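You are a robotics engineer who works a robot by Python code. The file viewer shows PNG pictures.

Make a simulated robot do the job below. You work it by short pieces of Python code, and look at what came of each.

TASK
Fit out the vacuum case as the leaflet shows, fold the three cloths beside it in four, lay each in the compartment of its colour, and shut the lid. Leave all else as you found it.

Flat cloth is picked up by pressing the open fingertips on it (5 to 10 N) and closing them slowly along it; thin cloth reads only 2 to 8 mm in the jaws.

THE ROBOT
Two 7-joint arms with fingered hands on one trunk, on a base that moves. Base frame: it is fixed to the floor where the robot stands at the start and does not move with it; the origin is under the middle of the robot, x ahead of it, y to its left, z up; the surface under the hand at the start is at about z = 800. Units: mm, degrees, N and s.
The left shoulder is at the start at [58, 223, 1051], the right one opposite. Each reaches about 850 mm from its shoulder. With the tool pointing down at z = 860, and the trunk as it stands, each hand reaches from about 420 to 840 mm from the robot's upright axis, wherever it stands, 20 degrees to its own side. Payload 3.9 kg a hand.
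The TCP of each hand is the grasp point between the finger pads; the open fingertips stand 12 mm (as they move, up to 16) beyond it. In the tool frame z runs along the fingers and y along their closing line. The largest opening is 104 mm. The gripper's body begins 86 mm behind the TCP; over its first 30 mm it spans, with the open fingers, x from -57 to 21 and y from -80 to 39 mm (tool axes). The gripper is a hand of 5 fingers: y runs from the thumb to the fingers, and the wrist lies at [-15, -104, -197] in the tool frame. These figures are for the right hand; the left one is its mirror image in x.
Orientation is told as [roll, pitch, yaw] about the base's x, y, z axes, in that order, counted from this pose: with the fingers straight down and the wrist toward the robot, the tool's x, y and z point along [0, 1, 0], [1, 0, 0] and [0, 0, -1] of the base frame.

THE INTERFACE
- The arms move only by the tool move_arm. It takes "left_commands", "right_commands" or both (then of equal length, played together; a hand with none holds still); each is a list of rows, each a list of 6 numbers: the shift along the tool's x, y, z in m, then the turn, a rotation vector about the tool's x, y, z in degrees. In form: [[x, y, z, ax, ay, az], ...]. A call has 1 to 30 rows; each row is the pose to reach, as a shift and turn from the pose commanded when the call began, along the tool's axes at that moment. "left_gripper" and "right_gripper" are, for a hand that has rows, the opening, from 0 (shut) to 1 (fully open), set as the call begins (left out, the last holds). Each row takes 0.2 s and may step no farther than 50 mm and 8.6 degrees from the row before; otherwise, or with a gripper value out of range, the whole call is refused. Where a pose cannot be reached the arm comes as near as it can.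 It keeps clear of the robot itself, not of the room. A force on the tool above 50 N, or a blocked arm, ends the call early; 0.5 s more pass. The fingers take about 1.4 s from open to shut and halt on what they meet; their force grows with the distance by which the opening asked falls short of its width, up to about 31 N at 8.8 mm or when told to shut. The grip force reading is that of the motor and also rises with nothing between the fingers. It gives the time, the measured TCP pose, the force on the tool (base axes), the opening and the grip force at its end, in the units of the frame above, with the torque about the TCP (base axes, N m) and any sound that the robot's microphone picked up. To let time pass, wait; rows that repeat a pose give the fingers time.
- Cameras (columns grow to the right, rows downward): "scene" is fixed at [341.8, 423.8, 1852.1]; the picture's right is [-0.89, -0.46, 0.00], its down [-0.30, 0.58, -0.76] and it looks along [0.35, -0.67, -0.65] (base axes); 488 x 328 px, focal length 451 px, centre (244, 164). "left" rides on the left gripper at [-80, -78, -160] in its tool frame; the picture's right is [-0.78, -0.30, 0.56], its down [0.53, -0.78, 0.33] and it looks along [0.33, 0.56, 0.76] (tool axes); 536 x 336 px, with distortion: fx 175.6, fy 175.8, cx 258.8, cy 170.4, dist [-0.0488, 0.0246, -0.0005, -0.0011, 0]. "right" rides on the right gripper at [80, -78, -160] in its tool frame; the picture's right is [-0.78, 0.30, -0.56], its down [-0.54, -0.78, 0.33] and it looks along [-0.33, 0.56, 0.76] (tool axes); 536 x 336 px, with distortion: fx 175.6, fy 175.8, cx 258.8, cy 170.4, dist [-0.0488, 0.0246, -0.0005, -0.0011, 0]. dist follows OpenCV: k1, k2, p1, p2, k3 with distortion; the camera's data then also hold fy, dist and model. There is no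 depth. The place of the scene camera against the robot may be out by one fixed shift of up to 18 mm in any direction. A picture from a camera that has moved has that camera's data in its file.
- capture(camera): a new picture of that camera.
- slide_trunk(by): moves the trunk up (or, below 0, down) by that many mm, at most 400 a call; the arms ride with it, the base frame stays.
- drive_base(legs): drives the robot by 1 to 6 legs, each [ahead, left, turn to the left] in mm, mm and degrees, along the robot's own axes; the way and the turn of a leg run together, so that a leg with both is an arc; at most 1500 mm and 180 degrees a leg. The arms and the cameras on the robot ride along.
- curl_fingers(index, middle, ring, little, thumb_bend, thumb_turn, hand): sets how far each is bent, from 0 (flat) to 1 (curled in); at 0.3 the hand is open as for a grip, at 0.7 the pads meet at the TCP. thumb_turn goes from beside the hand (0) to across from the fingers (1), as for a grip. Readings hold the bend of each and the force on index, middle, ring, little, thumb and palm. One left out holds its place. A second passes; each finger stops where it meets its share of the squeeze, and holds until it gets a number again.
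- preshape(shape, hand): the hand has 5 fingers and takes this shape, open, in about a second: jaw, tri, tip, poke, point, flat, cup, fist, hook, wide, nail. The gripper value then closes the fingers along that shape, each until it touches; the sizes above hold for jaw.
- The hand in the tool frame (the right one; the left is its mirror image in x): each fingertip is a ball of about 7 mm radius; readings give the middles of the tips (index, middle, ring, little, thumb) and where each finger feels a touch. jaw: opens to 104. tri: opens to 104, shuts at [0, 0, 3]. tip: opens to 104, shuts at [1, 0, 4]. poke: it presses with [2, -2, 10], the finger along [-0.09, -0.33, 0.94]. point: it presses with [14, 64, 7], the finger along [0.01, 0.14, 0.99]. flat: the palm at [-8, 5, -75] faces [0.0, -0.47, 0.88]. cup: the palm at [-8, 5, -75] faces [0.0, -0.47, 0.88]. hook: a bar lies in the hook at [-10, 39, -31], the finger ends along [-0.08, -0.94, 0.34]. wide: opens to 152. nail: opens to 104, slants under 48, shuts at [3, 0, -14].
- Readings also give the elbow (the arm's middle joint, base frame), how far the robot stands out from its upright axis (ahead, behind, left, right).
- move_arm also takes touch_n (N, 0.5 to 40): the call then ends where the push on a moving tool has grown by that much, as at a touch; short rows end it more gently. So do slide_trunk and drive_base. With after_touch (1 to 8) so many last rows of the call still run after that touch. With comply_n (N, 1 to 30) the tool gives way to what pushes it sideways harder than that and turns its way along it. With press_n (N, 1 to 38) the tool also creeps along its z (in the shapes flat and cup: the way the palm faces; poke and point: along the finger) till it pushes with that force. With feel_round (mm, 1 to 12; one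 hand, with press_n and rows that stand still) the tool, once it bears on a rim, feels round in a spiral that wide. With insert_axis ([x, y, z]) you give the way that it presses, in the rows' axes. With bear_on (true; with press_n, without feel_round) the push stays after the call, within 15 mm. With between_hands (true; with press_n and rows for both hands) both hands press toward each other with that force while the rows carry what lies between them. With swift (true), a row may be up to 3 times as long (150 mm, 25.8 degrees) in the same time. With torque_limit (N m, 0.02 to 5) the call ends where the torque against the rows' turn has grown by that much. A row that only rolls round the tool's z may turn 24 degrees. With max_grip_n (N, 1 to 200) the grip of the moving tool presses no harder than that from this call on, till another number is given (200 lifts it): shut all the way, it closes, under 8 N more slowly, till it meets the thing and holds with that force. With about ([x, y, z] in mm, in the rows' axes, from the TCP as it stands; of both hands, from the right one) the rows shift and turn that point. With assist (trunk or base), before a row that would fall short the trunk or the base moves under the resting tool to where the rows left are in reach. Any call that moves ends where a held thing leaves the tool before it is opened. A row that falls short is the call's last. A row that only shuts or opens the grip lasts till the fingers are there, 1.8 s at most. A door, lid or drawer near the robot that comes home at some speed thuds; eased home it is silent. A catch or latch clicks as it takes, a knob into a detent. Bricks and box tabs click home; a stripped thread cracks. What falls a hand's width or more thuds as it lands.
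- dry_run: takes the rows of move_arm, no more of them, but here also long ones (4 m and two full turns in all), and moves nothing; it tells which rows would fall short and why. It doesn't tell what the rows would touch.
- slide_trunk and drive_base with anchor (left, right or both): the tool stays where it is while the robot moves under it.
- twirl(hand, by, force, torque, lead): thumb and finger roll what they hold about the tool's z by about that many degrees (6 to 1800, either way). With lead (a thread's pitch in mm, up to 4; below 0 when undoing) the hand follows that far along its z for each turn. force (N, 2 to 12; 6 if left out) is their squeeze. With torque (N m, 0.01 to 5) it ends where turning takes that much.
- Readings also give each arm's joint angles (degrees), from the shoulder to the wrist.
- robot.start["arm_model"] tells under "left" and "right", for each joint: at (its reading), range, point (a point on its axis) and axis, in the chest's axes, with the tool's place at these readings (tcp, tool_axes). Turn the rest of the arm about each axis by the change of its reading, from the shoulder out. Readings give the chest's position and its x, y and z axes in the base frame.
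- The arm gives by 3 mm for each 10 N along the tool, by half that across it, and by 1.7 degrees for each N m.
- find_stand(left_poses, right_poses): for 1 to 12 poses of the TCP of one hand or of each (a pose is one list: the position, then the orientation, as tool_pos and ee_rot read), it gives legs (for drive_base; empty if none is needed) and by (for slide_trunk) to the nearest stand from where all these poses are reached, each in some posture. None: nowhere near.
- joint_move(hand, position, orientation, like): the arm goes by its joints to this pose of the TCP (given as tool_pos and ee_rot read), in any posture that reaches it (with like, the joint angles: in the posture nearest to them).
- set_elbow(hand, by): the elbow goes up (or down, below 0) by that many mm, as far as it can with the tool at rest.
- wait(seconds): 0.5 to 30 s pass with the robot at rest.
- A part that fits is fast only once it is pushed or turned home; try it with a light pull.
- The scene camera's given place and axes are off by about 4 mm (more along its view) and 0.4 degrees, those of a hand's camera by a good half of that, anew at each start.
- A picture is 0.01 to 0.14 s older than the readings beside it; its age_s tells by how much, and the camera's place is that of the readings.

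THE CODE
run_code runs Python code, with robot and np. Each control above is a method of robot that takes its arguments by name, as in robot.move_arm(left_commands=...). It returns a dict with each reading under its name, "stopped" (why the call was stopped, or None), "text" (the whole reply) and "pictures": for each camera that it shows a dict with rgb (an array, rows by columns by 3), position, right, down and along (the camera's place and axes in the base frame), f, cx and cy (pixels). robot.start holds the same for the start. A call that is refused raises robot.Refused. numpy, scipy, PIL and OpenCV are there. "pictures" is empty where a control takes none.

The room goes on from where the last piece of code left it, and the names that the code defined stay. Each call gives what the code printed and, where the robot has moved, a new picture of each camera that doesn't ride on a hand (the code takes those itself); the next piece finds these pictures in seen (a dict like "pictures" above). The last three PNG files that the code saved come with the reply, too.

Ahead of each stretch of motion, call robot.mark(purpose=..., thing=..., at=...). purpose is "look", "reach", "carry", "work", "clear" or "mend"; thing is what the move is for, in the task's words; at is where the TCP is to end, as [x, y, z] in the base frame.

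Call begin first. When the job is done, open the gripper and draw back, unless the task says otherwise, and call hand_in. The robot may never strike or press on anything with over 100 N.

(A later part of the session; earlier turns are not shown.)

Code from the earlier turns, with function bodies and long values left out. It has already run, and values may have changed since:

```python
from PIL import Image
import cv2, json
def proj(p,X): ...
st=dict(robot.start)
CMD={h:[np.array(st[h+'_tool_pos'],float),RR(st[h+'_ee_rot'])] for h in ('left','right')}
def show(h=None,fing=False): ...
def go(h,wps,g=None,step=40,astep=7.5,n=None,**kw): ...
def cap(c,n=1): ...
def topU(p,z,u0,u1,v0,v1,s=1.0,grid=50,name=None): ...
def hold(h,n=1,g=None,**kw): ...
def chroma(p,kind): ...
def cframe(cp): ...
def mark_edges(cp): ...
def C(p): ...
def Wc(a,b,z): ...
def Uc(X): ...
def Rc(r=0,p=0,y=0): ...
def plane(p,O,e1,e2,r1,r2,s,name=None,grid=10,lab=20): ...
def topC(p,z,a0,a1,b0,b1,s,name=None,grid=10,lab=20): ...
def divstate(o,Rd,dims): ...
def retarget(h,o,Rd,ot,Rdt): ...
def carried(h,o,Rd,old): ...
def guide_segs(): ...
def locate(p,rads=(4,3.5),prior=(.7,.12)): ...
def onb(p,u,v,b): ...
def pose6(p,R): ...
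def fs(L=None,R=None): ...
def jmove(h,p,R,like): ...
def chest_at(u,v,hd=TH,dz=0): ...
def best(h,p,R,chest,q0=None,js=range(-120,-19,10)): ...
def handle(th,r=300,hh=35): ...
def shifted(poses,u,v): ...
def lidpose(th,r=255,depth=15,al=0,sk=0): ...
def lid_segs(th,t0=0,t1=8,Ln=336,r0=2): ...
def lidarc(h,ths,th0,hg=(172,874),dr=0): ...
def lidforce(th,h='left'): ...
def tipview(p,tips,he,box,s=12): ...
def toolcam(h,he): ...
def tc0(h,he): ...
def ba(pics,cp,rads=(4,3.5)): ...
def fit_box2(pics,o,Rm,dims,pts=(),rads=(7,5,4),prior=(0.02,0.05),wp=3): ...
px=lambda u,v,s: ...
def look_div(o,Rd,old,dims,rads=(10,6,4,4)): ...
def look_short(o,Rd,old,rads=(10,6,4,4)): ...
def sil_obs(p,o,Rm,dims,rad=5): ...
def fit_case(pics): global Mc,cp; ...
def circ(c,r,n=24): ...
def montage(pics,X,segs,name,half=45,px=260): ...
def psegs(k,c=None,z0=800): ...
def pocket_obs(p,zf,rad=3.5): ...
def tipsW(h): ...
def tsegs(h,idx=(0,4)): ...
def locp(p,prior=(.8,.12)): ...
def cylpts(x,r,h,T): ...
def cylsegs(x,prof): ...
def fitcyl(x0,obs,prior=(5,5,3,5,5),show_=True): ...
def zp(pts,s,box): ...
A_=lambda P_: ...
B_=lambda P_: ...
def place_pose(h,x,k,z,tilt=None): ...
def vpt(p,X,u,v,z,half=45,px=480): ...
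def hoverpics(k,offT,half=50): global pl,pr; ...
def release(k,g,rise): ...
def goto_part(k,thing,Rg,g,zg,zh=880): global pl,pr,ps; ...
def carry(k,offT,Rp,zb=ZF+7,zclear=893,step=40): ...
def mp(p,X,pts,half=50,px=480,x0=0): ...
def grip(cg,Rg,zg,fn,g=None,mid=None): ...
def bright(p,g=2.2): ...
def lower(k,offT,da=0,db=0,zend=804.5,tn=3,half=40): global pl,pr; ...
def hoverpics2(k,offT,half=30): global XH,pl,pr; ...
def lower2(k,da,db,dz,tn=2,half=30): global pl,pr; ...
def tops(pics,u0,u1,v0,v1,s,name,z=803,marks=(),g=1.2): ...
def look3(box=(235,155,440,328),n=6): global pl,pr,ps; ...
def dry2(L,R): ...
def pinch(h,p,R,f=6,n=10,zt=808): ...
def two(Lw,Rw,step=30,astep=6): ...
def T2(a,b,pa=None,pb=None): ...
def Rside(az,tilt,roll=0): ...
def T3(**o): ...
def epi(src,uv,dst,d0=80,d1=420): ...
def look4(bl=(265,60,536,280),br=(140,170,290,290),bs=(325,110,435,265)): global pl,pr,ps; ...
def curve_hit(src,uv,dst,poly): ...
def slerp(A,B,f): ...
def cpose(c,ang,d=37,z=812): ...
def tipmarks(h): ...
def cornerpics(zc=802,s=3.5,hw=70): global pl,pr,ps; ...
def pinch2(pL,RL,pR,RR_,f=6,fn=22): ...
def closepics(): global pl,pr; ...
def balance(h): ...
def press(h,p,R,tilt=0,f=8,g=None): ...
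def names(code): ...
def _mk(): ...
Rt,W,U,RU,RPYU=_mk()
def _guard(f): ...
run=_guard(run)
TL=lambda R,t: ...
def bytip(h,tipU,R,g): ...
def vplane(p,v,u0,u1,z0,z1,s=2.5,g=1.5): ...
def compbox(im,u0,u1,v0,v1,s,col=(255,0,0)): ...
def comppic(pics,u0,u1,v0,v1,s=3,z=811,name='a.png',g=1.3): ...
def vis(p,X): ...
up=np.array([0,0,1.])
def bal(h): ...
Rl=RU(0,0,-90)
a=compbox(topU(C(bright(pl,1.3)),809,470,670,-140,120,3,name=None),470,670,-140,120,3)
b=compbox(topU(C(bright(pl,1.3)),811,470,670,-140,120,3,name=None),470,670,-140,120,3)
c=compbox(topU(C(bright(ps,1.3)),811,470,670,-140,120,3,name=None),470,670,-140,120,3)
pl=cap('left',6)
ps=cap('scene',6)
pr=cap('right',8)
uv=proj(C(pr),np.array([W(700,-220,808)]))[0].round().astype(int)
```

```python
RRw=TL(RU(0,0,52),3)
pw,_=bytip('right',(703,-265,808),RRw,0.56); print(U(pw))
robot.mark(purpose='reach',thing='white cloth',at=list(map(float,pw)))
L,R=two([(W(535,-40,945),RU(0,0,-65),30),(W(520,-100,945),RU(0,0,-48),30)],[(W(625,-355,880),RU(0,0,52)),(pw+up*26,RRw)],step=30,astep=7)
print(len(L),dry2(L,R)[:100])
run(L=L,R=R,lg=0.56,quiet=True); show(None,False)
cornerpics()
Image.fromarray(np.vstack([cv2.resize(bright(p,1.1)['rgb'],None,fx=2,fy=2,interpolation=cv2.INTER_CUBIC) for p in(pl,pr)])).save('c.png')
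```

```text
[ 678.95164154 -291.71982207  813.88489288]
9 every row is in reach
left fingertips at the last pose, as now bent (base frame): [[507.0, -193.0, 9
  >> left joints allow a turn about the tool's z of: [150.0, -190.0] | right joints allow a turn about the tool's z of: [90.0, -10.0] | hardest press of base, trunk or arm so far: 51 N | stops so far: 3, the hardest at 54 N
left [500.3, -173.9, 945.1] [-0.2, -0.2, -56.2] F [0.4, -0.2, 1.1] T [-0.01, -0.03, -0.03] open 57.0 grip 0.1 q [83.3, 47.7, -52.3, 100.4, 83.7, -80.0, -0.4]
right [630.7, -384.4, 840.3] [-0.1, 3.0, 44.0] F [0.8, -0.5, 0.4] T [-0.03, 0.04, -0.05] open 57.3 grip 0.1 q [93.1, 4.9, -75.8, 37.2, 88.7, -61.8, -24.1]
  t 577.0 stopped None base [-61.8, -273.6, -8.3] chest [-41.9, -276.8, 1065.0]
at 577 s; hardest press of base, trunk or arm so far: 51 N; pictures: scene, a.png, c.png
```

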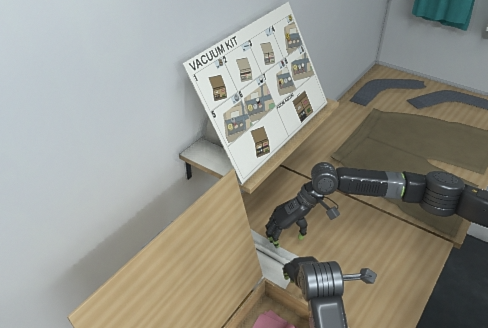

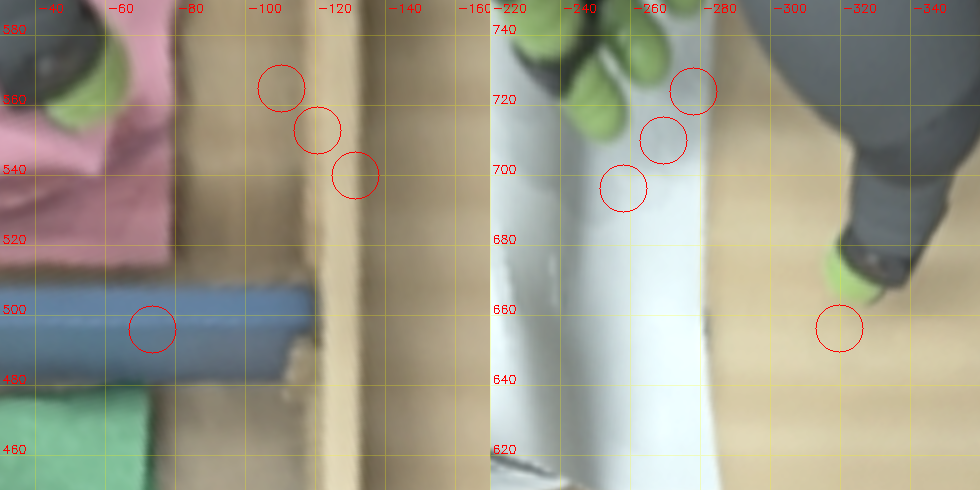

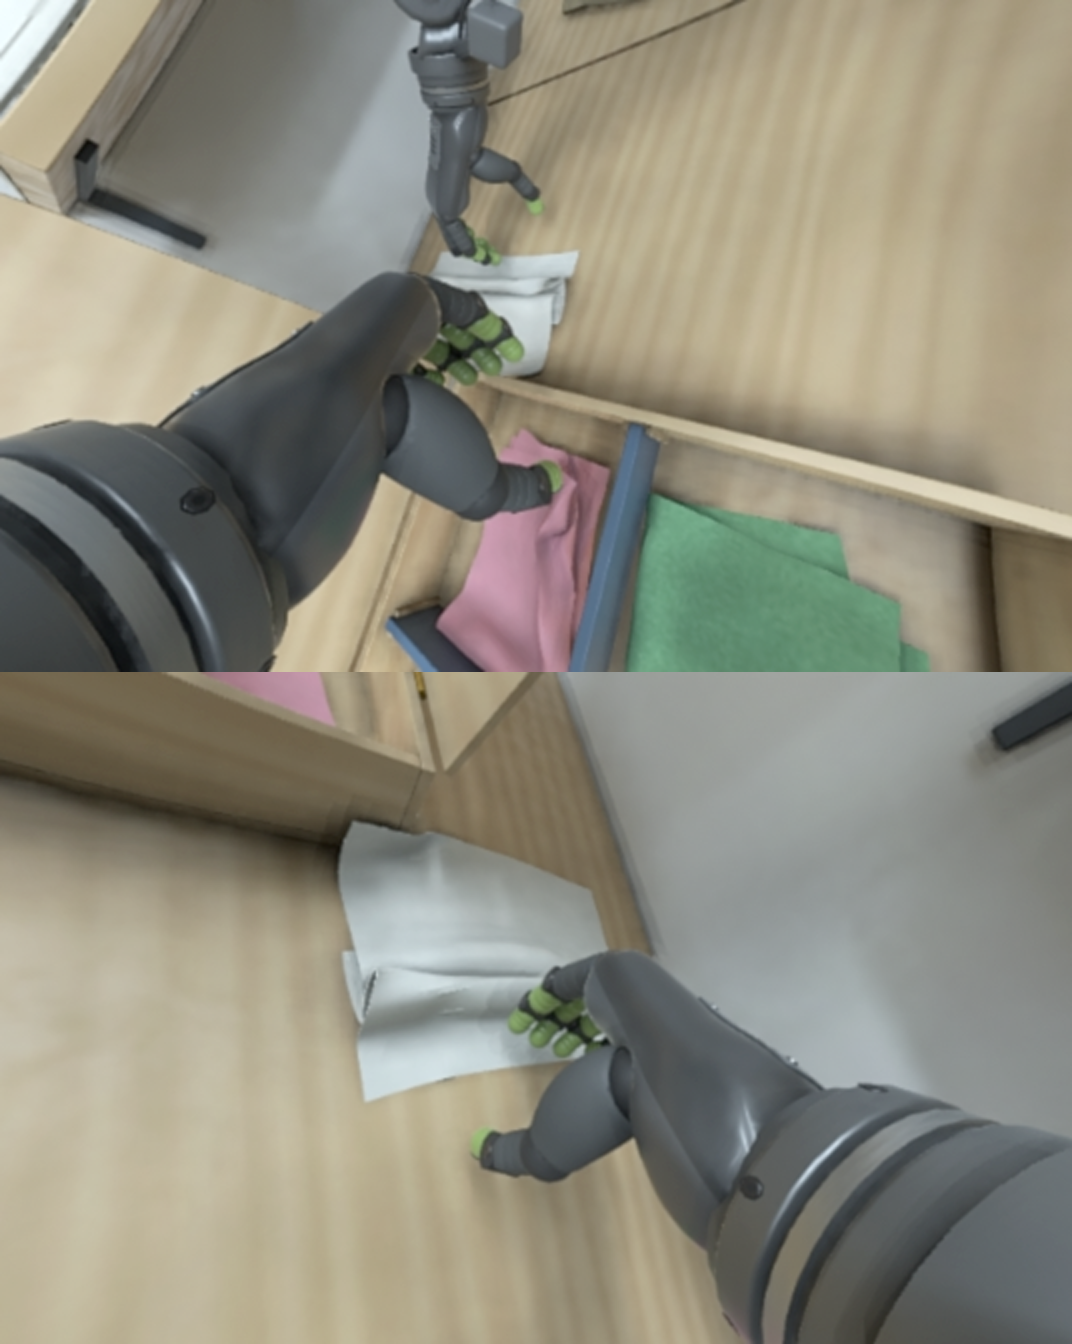

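```python
pw2=pw+W(-1,2,0)
robot.mark(purpose='work',thing='white cloth (spread it out)',at=list(map(float,pw2+W(-55,-245,0))))
go('right',[(np.r_[pw2[:2],826],RRw,14),(np.r_[pw2[:2],816],RRw,10)],quiet=True)
hold('right',3,press_n=5,quiet=True); show('right',True)
c=CMD['right'][0].copy()
go('right',[(c+W(-55,-245,-1.2),RRw,18)],press_n=4.5,quiet=True); show('right',True)
pl=cap('left',6); pr=cap('right',6); ps=cap('scene',6)
tops([ps,pl,pr],520,860,-570,-110,1.4,'b.png',z=803,g=1.0)
```

```text
>> right joints allow a turn about the tool's z of: [90.0, -10.0] | hardest press of base, trunk or arm so far: 51 N | stops so far: 3, the hardest at 54 N
  >> right joints allow a turn about the tool's z of: [90.0, -10.0] | hardest press of base, trunk or arm so far: 51 N | stops so far: 3, the hardest at 54 N
right [630.0, -380.7, 814.5] [-0.1, 2.6, 43.9] F [-0.4, -1.2, 5.7] T [0.11, -0.13, 0.01] open 57.7 grip 0.0 q [90.4, 4.5, -75.6, 36.7, 87.6, -59.3, -24.8]
   tips [[6.3, 36.2, 3.9], [-11.3, 35.7, 4.0], [-27.8, 37.3, -0.5], [-42.7, 38.8, -12.3], [0.1, -37.0, 3.0]] ff [0.0, 0.1, 0.0, 0.1, 0.0, 0.0] bend [0.48, 0.48, 0.48, 0.47, 0.48, 1.0]
  t 579.4 stopped None base [-61.8, -273.6, -8.3] chest [-42.8, -277.9, 1065.9]
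  >> right joints allow a turn about the tool's z of: [160.0, -40.0] | hardest press of base, trunk or arm so far: 51 N | stops so far: 3, the hardest at 54 N
right [539.7, -616.4, 813.7] [0.0, 3.3, 43.9] F [0.2, 0.9, 3.0] T [0.06, -0.1, 0.01] open 57.6 grip 0.1 q [82.5, 40.6, -66.5, 64.8, 91.6, -67.2, -34.2]
   tips [[6.9, 34.5, 4.0], [-10.8, 35.9, 2.8], [-27.8, 37.3, -0.5], [-42.7, 38.8, -12.3], [0.1, -37.0, 3.0]] ff [0.0, 0.0, 0.0, 0.0, 0.0, 0.0] bend [0.48, 0.48, 0.48, 0.47, 0.48, 1.0]
  t 582.8 stopped None base [-61.8, -273.6, -8.3] chest [-44.2, -277.8, 1064.3]
at 583 s; hardest press of base, trunk or arm so far: 51 N; pictures: scene, b.png
```

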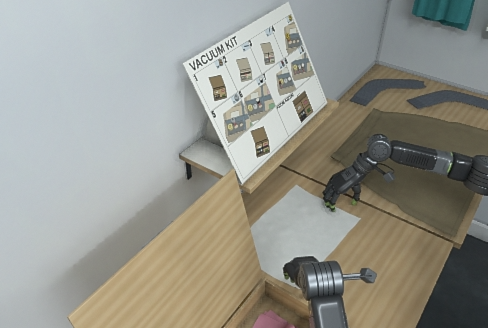

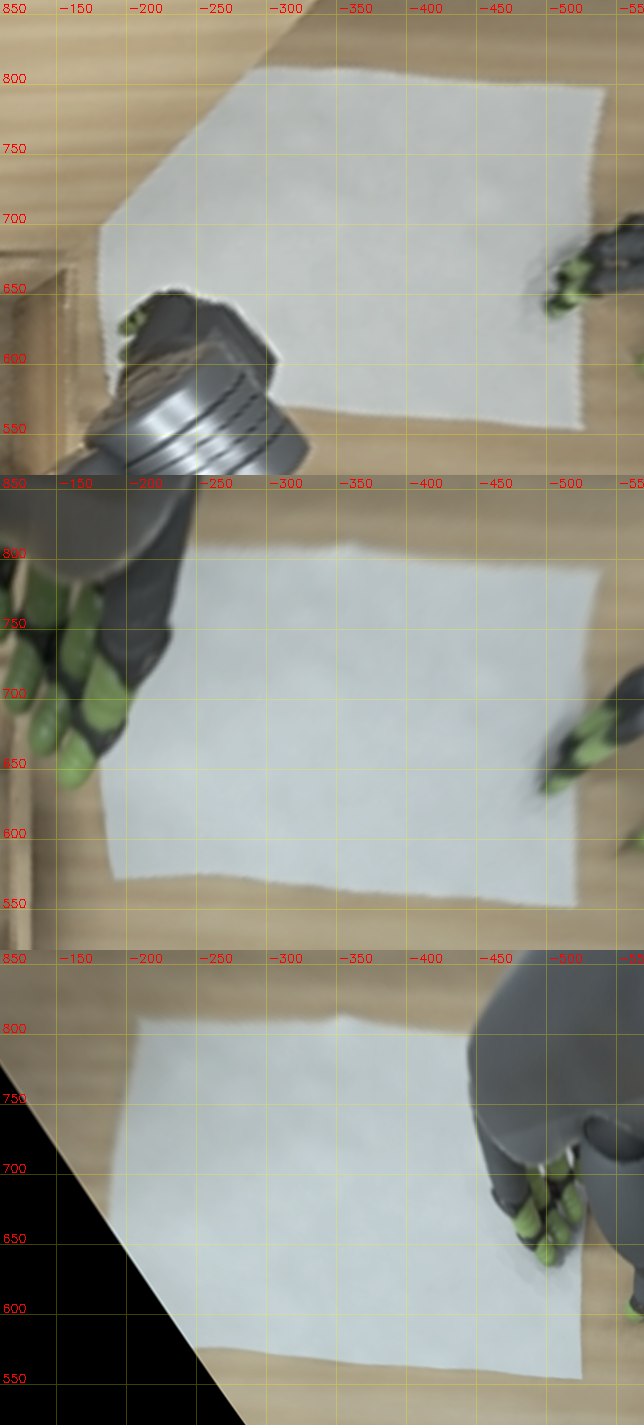

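```python
RLm=TL(RU(0,0,-2.7),-0.7); RRm=TL(RU(0,0,-2.7),-0.7)
pL=W(688,-217,812); pR=W(673,-494,812)
robot.mark(purpose='reach',thing='white cloth (middle of the side edges)',at=list(map(float,pR)))
cr=CMD['right'][0].copy()
L,R=two([(W(540,-135,942),RU(0,0,-40),35),(W(600,-205,915),RU(0,0,-20),35),(pL+up*45+W(-15,0,0),RLm,30),(pL+up*24,RLm,20)],
        [(cr+up*20,RRw),(W(640,-520,845),RU(0,0,28)),(pR+up*30+W(-5,0,0),RRm),(pR+up*24,RRm)],astep=8)
print(len(L),dry2(L,R)[:100])
run(L=L,R=R,quiet=True); show(None,False); print(U(np.array(st['left_elbow'])))
pl=cap('left',6); pr=cap('right',6); ps=cap('scene',6)
tops([ps,pl,pr],520,860,-570,-110,1.4,'b.png',z=802,g=1.0,marks=list(tipmarks('left'))+list(tipmarks('right')))
```

```text
12 every row is in reach
left fingertips at the last pose, as now bent (base frame): [[684.0, -326.0, 8
  >> left joints allow a turn about the tool's z of: [60.0, -60.0] | right joints allow a turn about the tool's z of: [80.0, -70.0] | hardest press of base, trunk or arm so far: 51 N | stops so far: 3, the hardest at 54 N
left [650.3, -314.6, 837.4] [-0.2, -0.7, -10.9] F [0.6, -0.3, -0.3] T [-0.01, 0.01, 0.0] open 56.7 grip 0.0 q [85.6, 13.3, -68.5, 61.3, 44.4, -70.9, 43.6]
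right [596.2, -584.6, 834.8] [-0.2, -0.5, -11.1] F [0.0, -1.2, -0.1] T [0.0, 0.0, -0.03] open 57.7 grip 0.0 q [87.1, 33.9, -74.4, 73.5, 52.4, -67.5, 44.3]
  t 586.5 stopped None base [-61.8, -273.6, -8.3] chest [-41.3, -279.7, 1065.9]
[352.3269205   -2.97843787 991.5       ]
at 587 s; hardest press of base, trunk or arm so far: 51 N; pictures: scene, b.png
```

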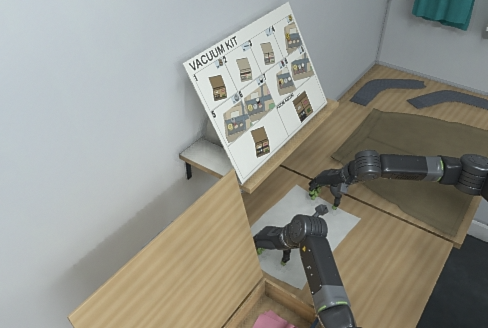

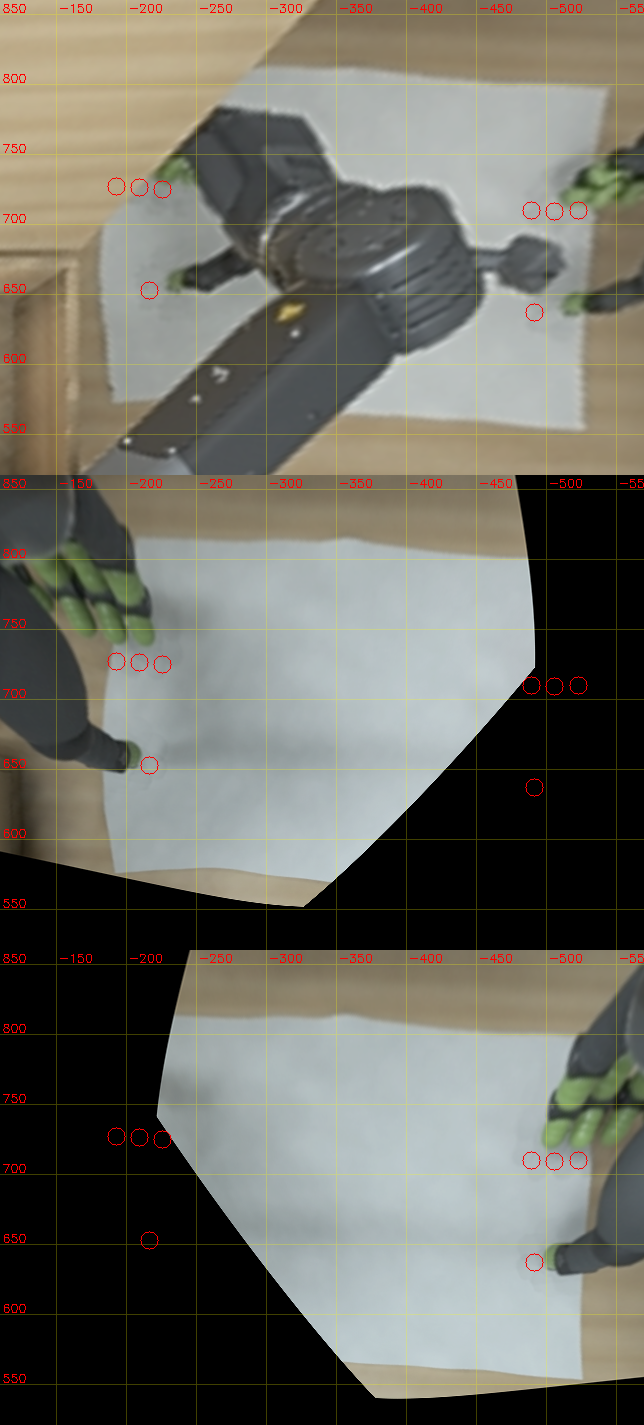

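```python
pL=W(690.5,-217,812); pR=W(674,-494,812)
L,R=two([(pL+up*14,RLm,14),(pL+up*4,RLm,10)],[(pR+up*14,RRm),(pR+up*4,RRm)])
run(L=L,R=R,quiet=True)
run(L=[tuple(CMD['left'])]*4,R=[tuple(CMD['right'])]*4,press_n=8,quiet=True); show(None,True); print(bal('left'),bal('right'))
```

```text
>> left joints allow a turn about the tool's z of: [60.0, -50.0] | right joints allow a turn about the tool's z of: [80.0, -70.0] | hardest press of base, trunk or arm so far: 51 N | stops so far: 3, the hardest at 54 N
  >> left joints allow a turn about the tool's z of: [60.0, -60.0] | right joints allow a turn about the tool's z of: [80.0, -70.0] | hardest press of base, trunk or arm so far: 51 N | stops so far: 3, the hardest at 54 N
left [652.1, -314.8, 812.5] [-0.3, -0.7, -11.1] F [0.3, 0.0, 9.5] T [0.06, 0.3, 0.02] open 57.0 grip 0.0 q [83.4, 12.3, -68.7, 58.7, 43.1, -67.8, 43.1]
   tips [[-5.7, 36.2, 4.2], [11.0, 36.8, 3.4], [26.9, 37.1, 0.3], [43.2, 39.4, -11.2], [0.3, -36.3, 2.9]] ff [0.0, 0.1, 0.1, 0.0, 0.0, 0.1] bend [0.48, 0.48, 0.48, 0.48, 0.49, 1.0]
right [596.2, -585.2, 811.9] [-0.1, -0.4, -11.1] F [0.8, -0.6, 8.5] T [0.03, 0.29, 0.02] open 57.7 grip 0.1 q [84.8, 33.1, -74.5, 71.7, 51.2, -65.1, 44.2]
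   tips [[6.0, 35.9, 3.2], [-10.8, 35.9, 2.8], [-27.8, 37.3, -0.5], [-42.7, 38.8, -12.3], [0.1, -37.0, 3.0]] ff [0.0, 0.0, 0.0, 0.1, 0.0, 0.1] bend [0.48, 0.48, 0.48, 0.47, 0.48, 1.0]
  t 588.4 stopped None base [-61.8, -273.6, -8.3] chest [-44.5, -278.2, 1064.8]
(9.5, array([  0., -33.])) (8.5, array([ -3., -35.]))
at 588 s; hardest press of base, trunk or arm so far: 51 N; pictures: scene
```

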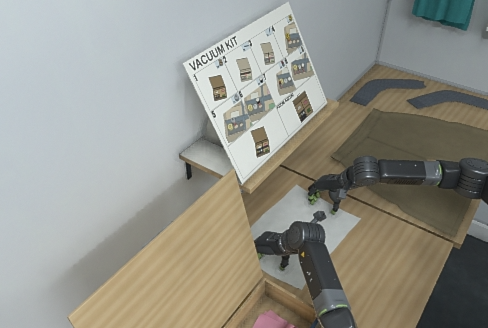

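```python
robot.mark(purpose='work',thing='white cloth (pinch up the middle line)',at=list(map(float,CMD['right'][0])))
RLm=TL(RU(0,0,-2.7),0.2); RRm=TL(RU(0,0,-2.7),0.4)
run(L=[(CMD['left'][0],RLm)]*3,R=[(CMD['right'][0],RRm)]*3,press_n=8,quiet=True); show(None,False); print(bal('left'),bal('right'))
```

```text
>> left joints allow a turn about the tool's z of: [60.0, -50.0] | right joints allow a turn about the tool's z of: [80.0, -70.0] | hardest press of base, trunk or arm so far: 51 N | stops so far: 3, the hardest at 54 N
left [652.4, -314.8, 812.8] [0.2, -0.1, -10.8] F [-0.2, 0.2, 8.4] T [0.02, 0.01, -0.05] open 59.4 grip 0.1 q [83.8, 11.7, -68.8, 57.8, 43.3, -68.4, 42.6]
right [598.5, -586.5, 813.3] [0.1, 0.0, -11.0] F [-0.1, 0.3, 6.8] T [-0.04, -0.05, -0.01] open 59.3 grip 0.1 q [84.9, 32.8, -74.3, 71.0, 51.7, -65.3, 43.6]
  t 589.6 stopped None base [-61.8, -273.6, -8.3] chest [-44.5, -278.3, 1064.5]
(8.4, array([ 2., -1.])) (6.8, array([-5.,  9.]))
at 590 s; hardest press of base, trunk or arm so far: 51 N; pictures: scene
```

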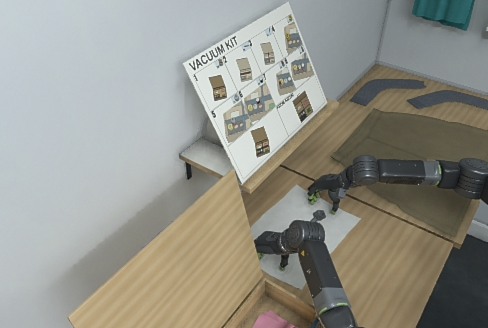

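```python
RLm=TL(RU(0,0,-2.7),0.0); RRm=TL(RU(0,0,-2.7),0.0)
run(L=[(CMD['left'][0],RLm)]*13,R=[(CMD['right'][0],RRm)]*13,lg=0,rg=0,press_n=7,max_grip_n=16,quiet=True); show(None,True)
pl=cap('left',4); pr=cap('right',4); ps=cap('scene',4)
tops([ps,pl,pr],520,860,-570,-110,1.4,'b.png',z=802,g=1.0)
robot.mark(purpose='work',thing='white cloth (first fold)',at=list(map(float,W(675,-494,960))))
L,R=two([(W(690,-217,824),RLm,6),(W(688,-217,850),RLm,13)],[(W(675,-494,824),RRm),(W(675,-494,850),RRm)])
run(L=L,R=R,quiet=True); show(None,True)
pl=cap('left',6); pr=cap('right',6); ps=cap('scene',6)
Image.fromarray(np.vstack([cv2.resize(bright(p,1.1)['rgb'],None,fx=2,fy=2,interpolation=cv2.INTER_CUBIC) for p in(pl,pr)])).save('c.png')
```

```text
>> left joints allow a turn about the tool's z of: [60.0, -50.0] | right joints allow a turn about the tool's z of: [80.0, -70.0] | hardest press of base, trunk or arm so far: 51 N | stops so far: 3, the hardest at 54 N
left [653.3, -316.3, 813.6] [-0.2, 0.1, -11.0] F [-0.2, -2.0, 5.7] T [0.01, 0.01, -0.01] open 0.1 grip 15.7 q [83.8, 11.8, -68.5, 57.9, 43.7, -68.4, 42.4]
   tips [[-7.9, 3.9, 3.9], [12.0, 2.9, 3.8], [27.2, -0.4, 0.4], [43.3, 2.1, -12.6], [-1.4, -11.1, 2.7]] ff [0.0, 0.0, 0.1, 0.0, 0.1, 0.1] bend [0.69, 0.71, 0.72, 0.72, 0.68, 1.0]
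right [596.3, -585.3, 812.7] [0.2, 0.2, -10.9] F [1.3, 2.3, 6.5] T [0.0, 0.03, 0.02] open 0.0 grip 15.6 q [85.0, 32.8, -74.2, 71.2, 51.9, -65.5, 43.6]
   tips [[5.0, 2.6, 4.2], [-12.0, 3.6, 4.0], [-27.8, -0.4, 0.1], [-43.0, 1.2, -12.2], [0.1, -12.1, 3.4]] ff [0.0, 0.0, 0.0, 0.0, 0.1, 0.1] bend [0.7, 0.71, 0.72, 0.72, 0.67, 1.0]
  t 592.7 stopped None base [-61.8, -273.6, -8.2] chest [-43.6, -278.3, 1065.9]
  >> left joints allow a turn about the tool's z of: [60.0, -60.0] | right joints allow a turn about the tool's z of: [80.0, -70.0] | hardest press of base, trunk or arm so far: 51 N | stops so far: 3, the hardest at 54 N
left [649.3, -309.7, 846.5] [0.2, 0.0, -10.9] F [-0.2, -1.1, -0.3] T [0.02, 0.01, 0.03] open 0.1 grip 15.7 q [86.1, 13.1, -67.0, 61.1, 44.5, -72.7, 42.2]
   tips [[-6.0, 3.3, 4.5], [12.0, 2.9, 3.8], [27.2, -0.4, 0.4], [43.3, 2.1, -12.6], [-1.4, -11.1, 2.7]] ff [0.0, 0.0, 0.0, 0.0, 0.1, 0.0] bend [0.69, 0.71, 0.72, 0.72, 0.68, 1.0]
right [596.7, -584.1, 845.9] [-0.2, -0.1, -10.9] F [1.0, 1.0, -0.2] T [0.0, 0.02, 0.02] open 0.0 grip 16.1 q [87.7, 33.0, -72.8, 72.3, 53.1, -69.2, 42.6]
   tips [[3.3, 4.0, 4.1], [-12.1, 0.7, 2.9], [-27.8, -0.4, 0.1], [-43.0, 1.2, -12.2], [-0.3, -11.8, 3.0]] ff [0.0, 0.1, 0.0, 0.0, 0.0, 0.0] bend [0.69, 0.71, 0.72, 0.72, 0.69, 1.0]
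  t 594.7 stopped None base [-61.8, -273.6, -8.3] chest [-42.1, -280.6, 1065.1]
at 595 s; hardest press of base, trunk or arm so far: 51 N; pictures: scene, b.png, c.png
```

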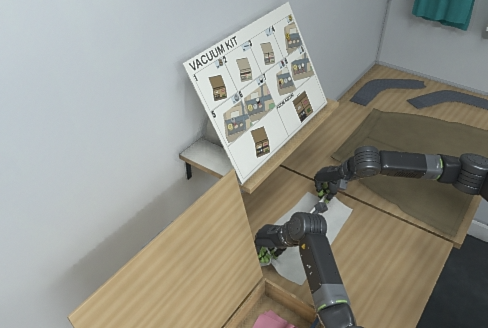

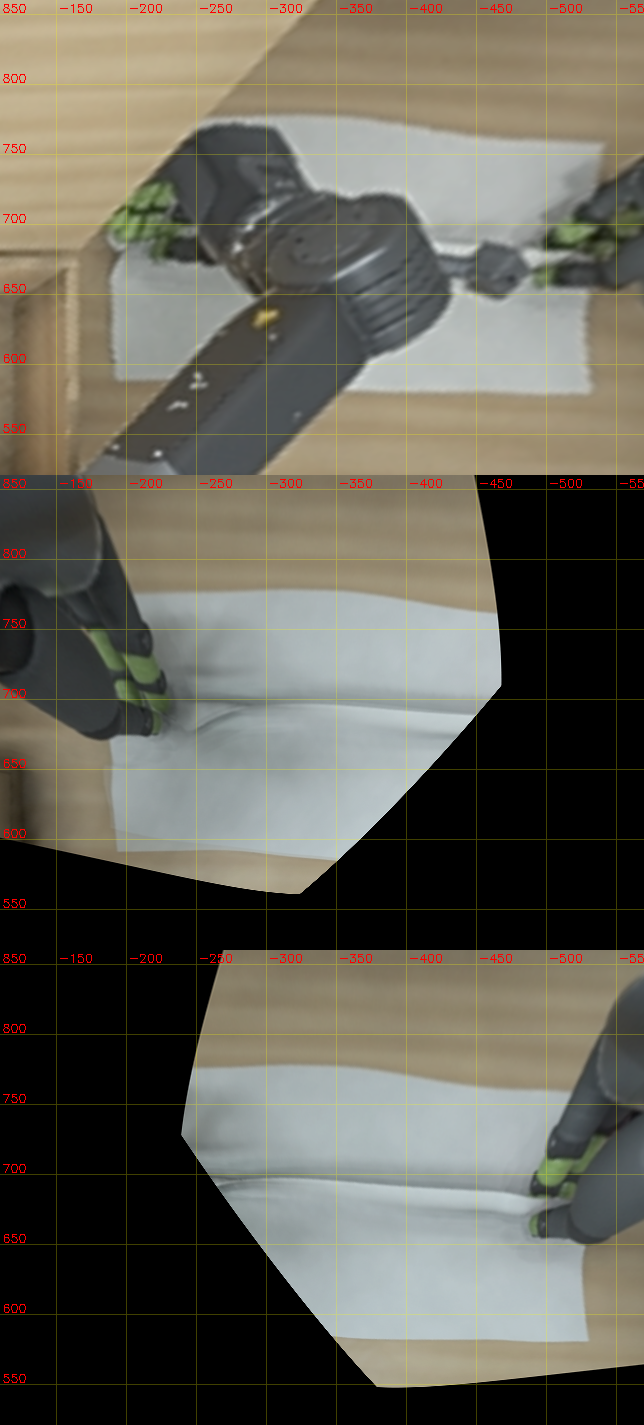

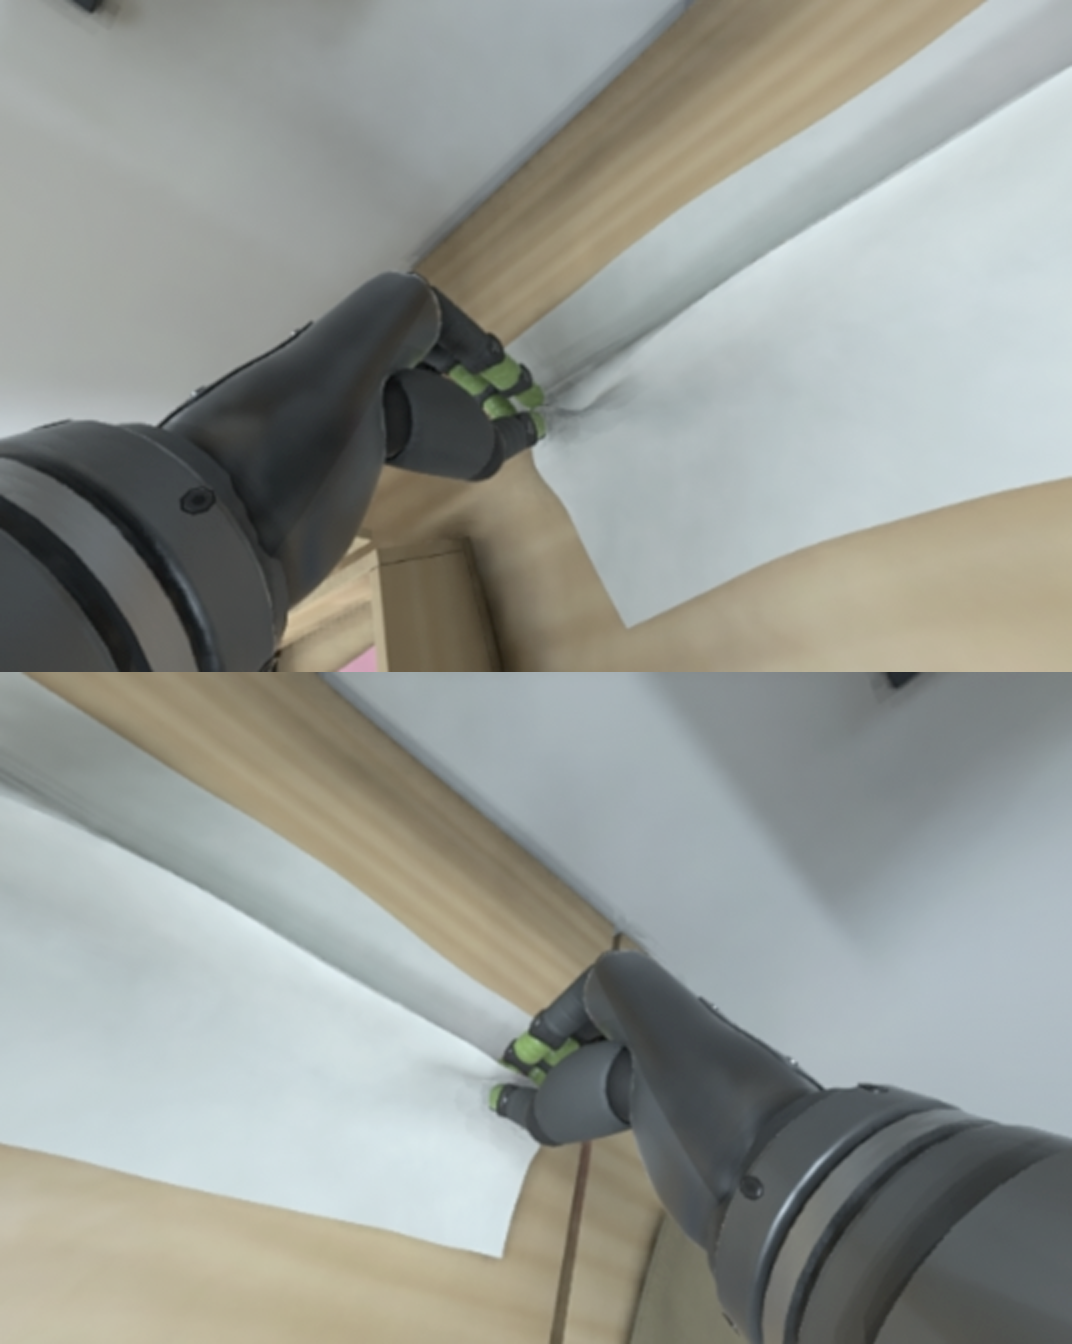

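```python
RLm=RU(0,0,0); RRm=RU(0,0,0)
L,R=two([(W(680,-226,905),RLm,22),(W(668,-238,962),RLm,22)],[(W(674,-500,905),RRm),(W(668,-512,962),RRm)])
run(L=L,R=R,quiet=True); show(None,True)
pl=cap('left',6); pr=cap('right',6); ps=cap('scene',6)
Image.fromarray(np.vstack([cv2.resize(bright(p,1.1)['rgb'],None,fx=2,fy=2,interpolation=cv2.INTER_CUBIC) for p in(pl,pr)])).save('c.png')
Image.fromarray(cv2.resize(bright(ps,1.1)['rgb'][130:308,220:420],None,fx=4,fy=4,interpolation=cv2.INTER_CUBIC)).save('a.png')
```

```text
>> left joints allow a turn about the tool's z of: [70.0, -50.0] | right joints allow a turn about the tool's z of: [80.0, -70.0] | hardest press of base, trunk or arm so far: 51 N | stops so far: 3, the hardest at 54 N
left [627.2, -329.3, 957.3] [0.3, 0.1, -7.9] F [-0.7, 0.2, 0.2] T [-0.01, 0.0, 0.06] open 0.1 grip 15.4 q [96.3, 10.3, -64.4, 62.9, 47.9, -85.6, 45.5]
   tips [[-6.0, 3.3, 4.5], [11.3, 2.6, 4.0], [27.2, -0.4, 0.4], [43.3, 2.1, -12.6], [-1.4, -11.1, 2.7]] ff [0.0, 0.0, 0.1, 0.0, 0.0, 0.0] bend [0.69, 0.71, 0.72, 0.72, 0.68, 1.0]
right [588.0, -602.1, 956.8] [0.0, 0.3, -8.0] F [-0.4, 0.7, -0.1] T [-0.01, 0.0, 0.02] open 0.0 grip 16.6 q [97.9, 34.4, -69.0, 71.1, 61.5, -78.1, 33.6]
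   tips [[4.1, 3.2, 3.9], [-12.1, 0.7, 2.9], [-27.8, -0.4, 0.1], [-43.0, 1.2, -12.2], [-0.3, -11.8, 3.0]] ff [0.1, 0.1, 0.0, 0.1, 0.0, 0.0] bend [0.69, 0.71, 0.72, 0.72, 0.69, 1.0]
  t 596.8 stopped None base [-61.8, -273.6, -8.3] chest [-41.9, -280.9, 1064.8]
at 598 s; hardest press of base, trunk or arm so far: 51 N; pictures: scene, c.png, a.png
```

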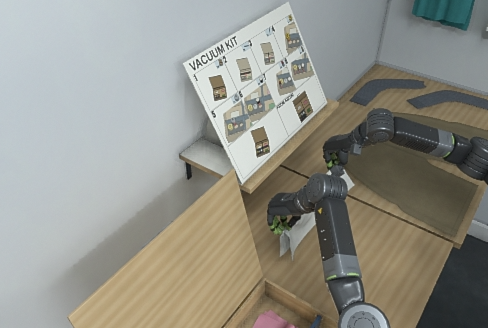

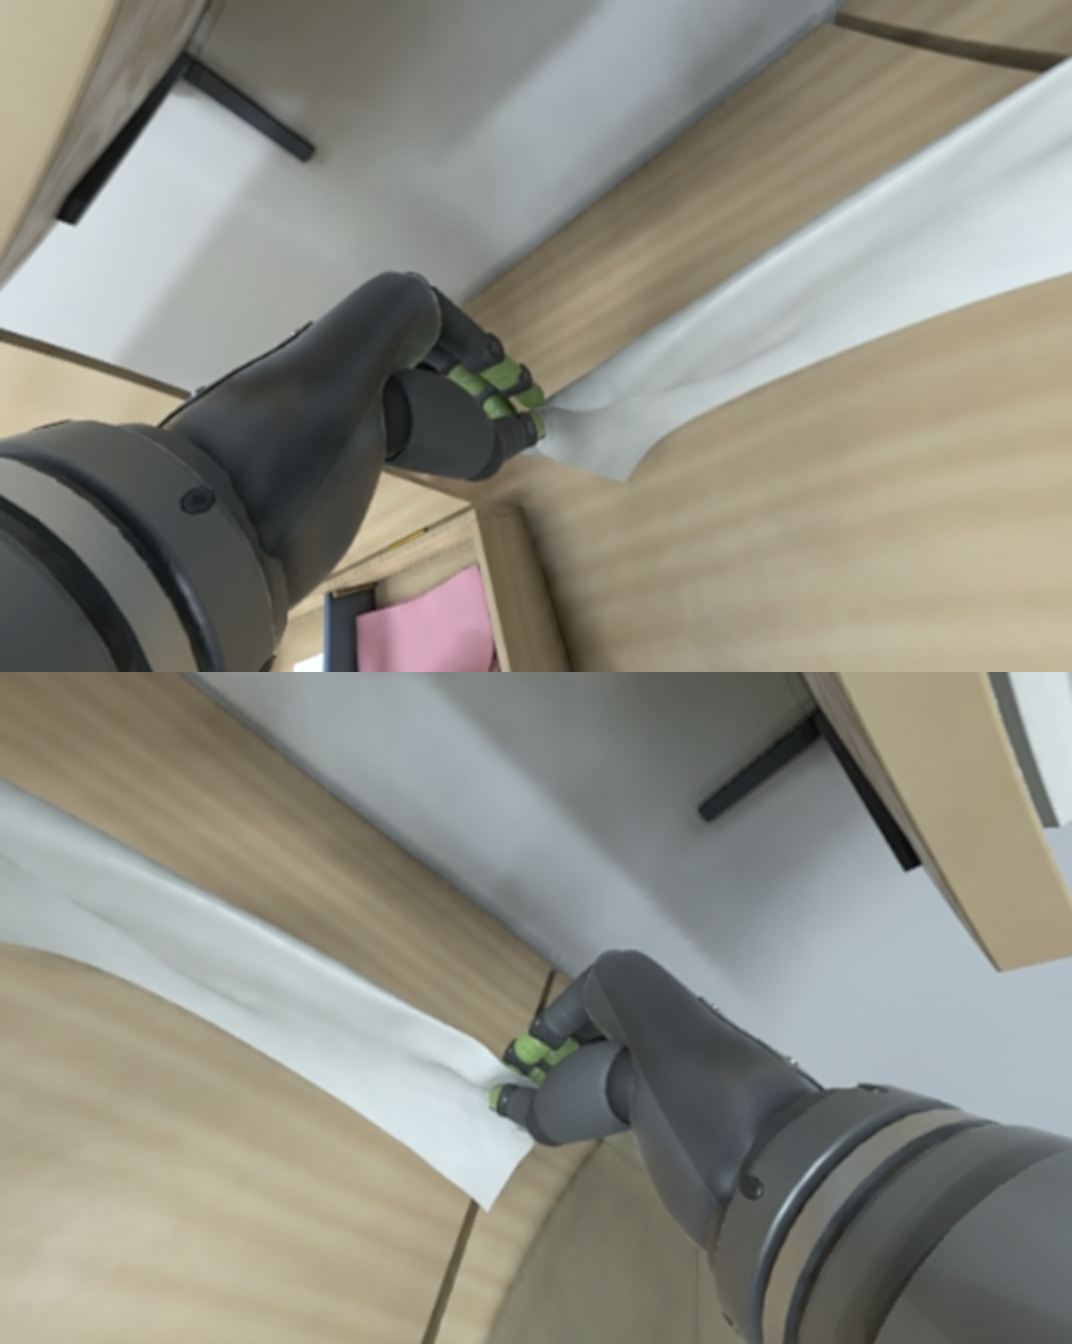

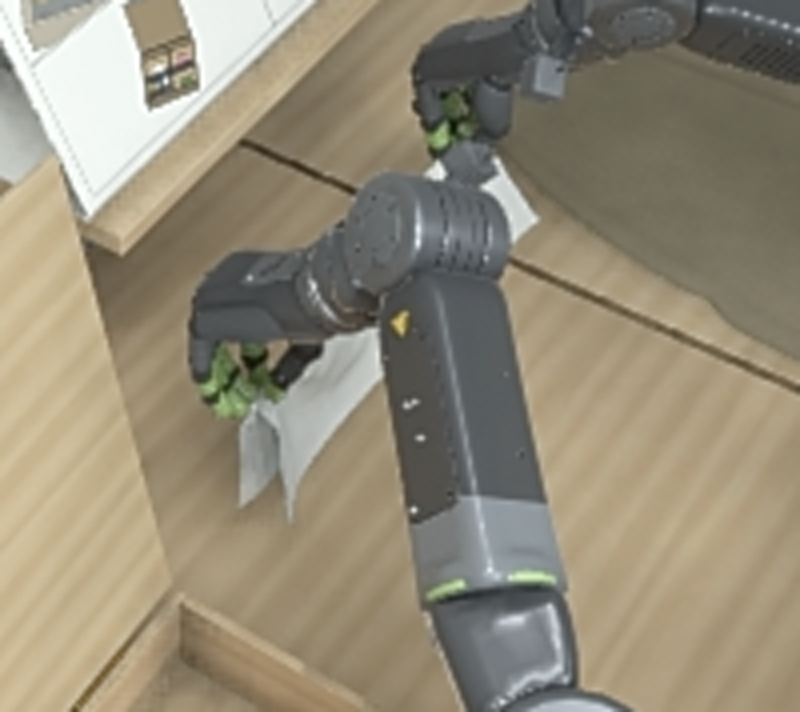

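```python
print(T3(r=(243.5,270),s=(355,184.5)),T3(l=(314,241),s=(292.7,260.5)))
tops([pl,pr],560,740,-620,-180,2.3,'a.png',z=850,g=1.0)
```

```text
(array([ 607., -562.,  890.]), array([1.7, 1.7])) (array([ 629., -237.,  834.]), array([0.9, 0.9]))
at 598 s; hardest press of base, trunk or arm so far: 51 N; pictures: a.png
```

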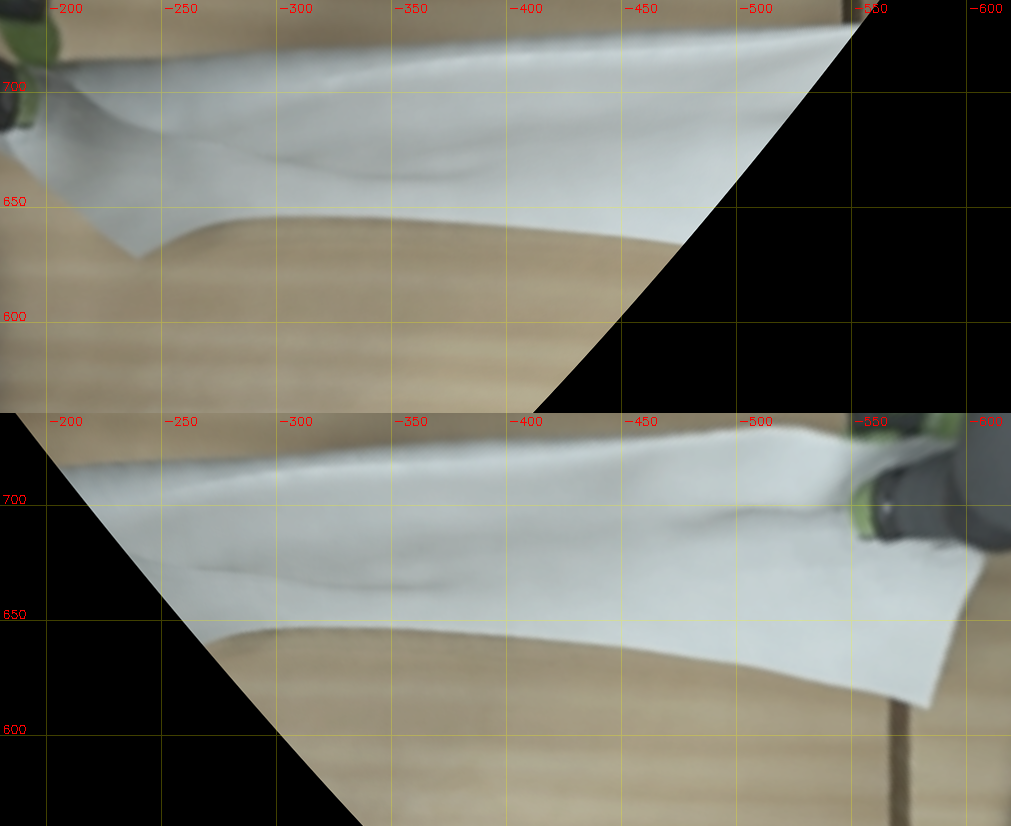

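```python
uzt=[(660,955,-15,20),(645,936,-30,20),(605,917,-30,16),(570,905,-28,14)]
L,R=two([(W(u,-239,z),TL(RLm,t),s) for u,z,t,s in uzt],[(W(u,-513,z),TL(RRm,t)) for u,z,t,s in uzt],astep=6)
print(len(L),dry2(L,R)[:150])
robot.mark(purpose='work',thing='white cloth (first fold)',at=list(map(float,W(478,-513,829))))
run(L=L,R=R,quiet=True); show(None,False); print(U(np.array(st['left_elbow'])))
pl=cap('left',6); pr=cap('right',6); ps=cap('scene',6)
Image.fromarray(np.vstack([cv2.resize(bright(p,1.1)['rgb'],None,fx=2,fy=2,interpolation=cv2.INTER_CUBIC) for p in(pl,pr)])).save('c.png')
Image.fromarray(cv2.resize(bright(ps,1.1)['rgb'][130:308,220:420],None,fx=4,fy=4,interpolation=cv2.INTER_CUBIC)).save('a.png')
```

```text
12 every row is in reach
left fingertips at the last pose, as now bent (base frame): [[534.0, -324.0, 897.0], [535.0, -305.0, 897.0], [533.0, -289.0, 900
  >> left joints allow a turn about the tool's z of: [240.0, -40.0] | right joints allow a turn about the tool's z of: [110.0, -220.0] | hardest press of base, trunk or arm so far: 51 N | stops so far: 3, the hardest at 54 N
left [530.4, -315.9, 899.9] [0.3, -28.1, -8.3] F [0.1, -0.7, 0.1] T [0.01, 0.01, 0.01] open 0.1 grip 16.0 q [80.2, 26.4, -74.9, 112.0, 12.6, -88.1, 75.5]
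right [491.5, -589.0, 901.2] [-0.3, -27.9, -7.8] F [-0.6, 1.0, -0.3] T [0.05, 0.02, 0.02] open 0.0 grip 15.9 q [76.7, 58.3, -69.5, 119.8, 22.3, -65.4, 68.6]
  t 601.1 stopped None base [-61.8, -273.6, -8.3] chest [-42.6, -279.6, 1065.7]
[322.08405689  72.27745359 967.2       ]
at 601 s; hardest press of base, trunk or arm so far: 51 N; pictures: scene, c.png, a.png
```

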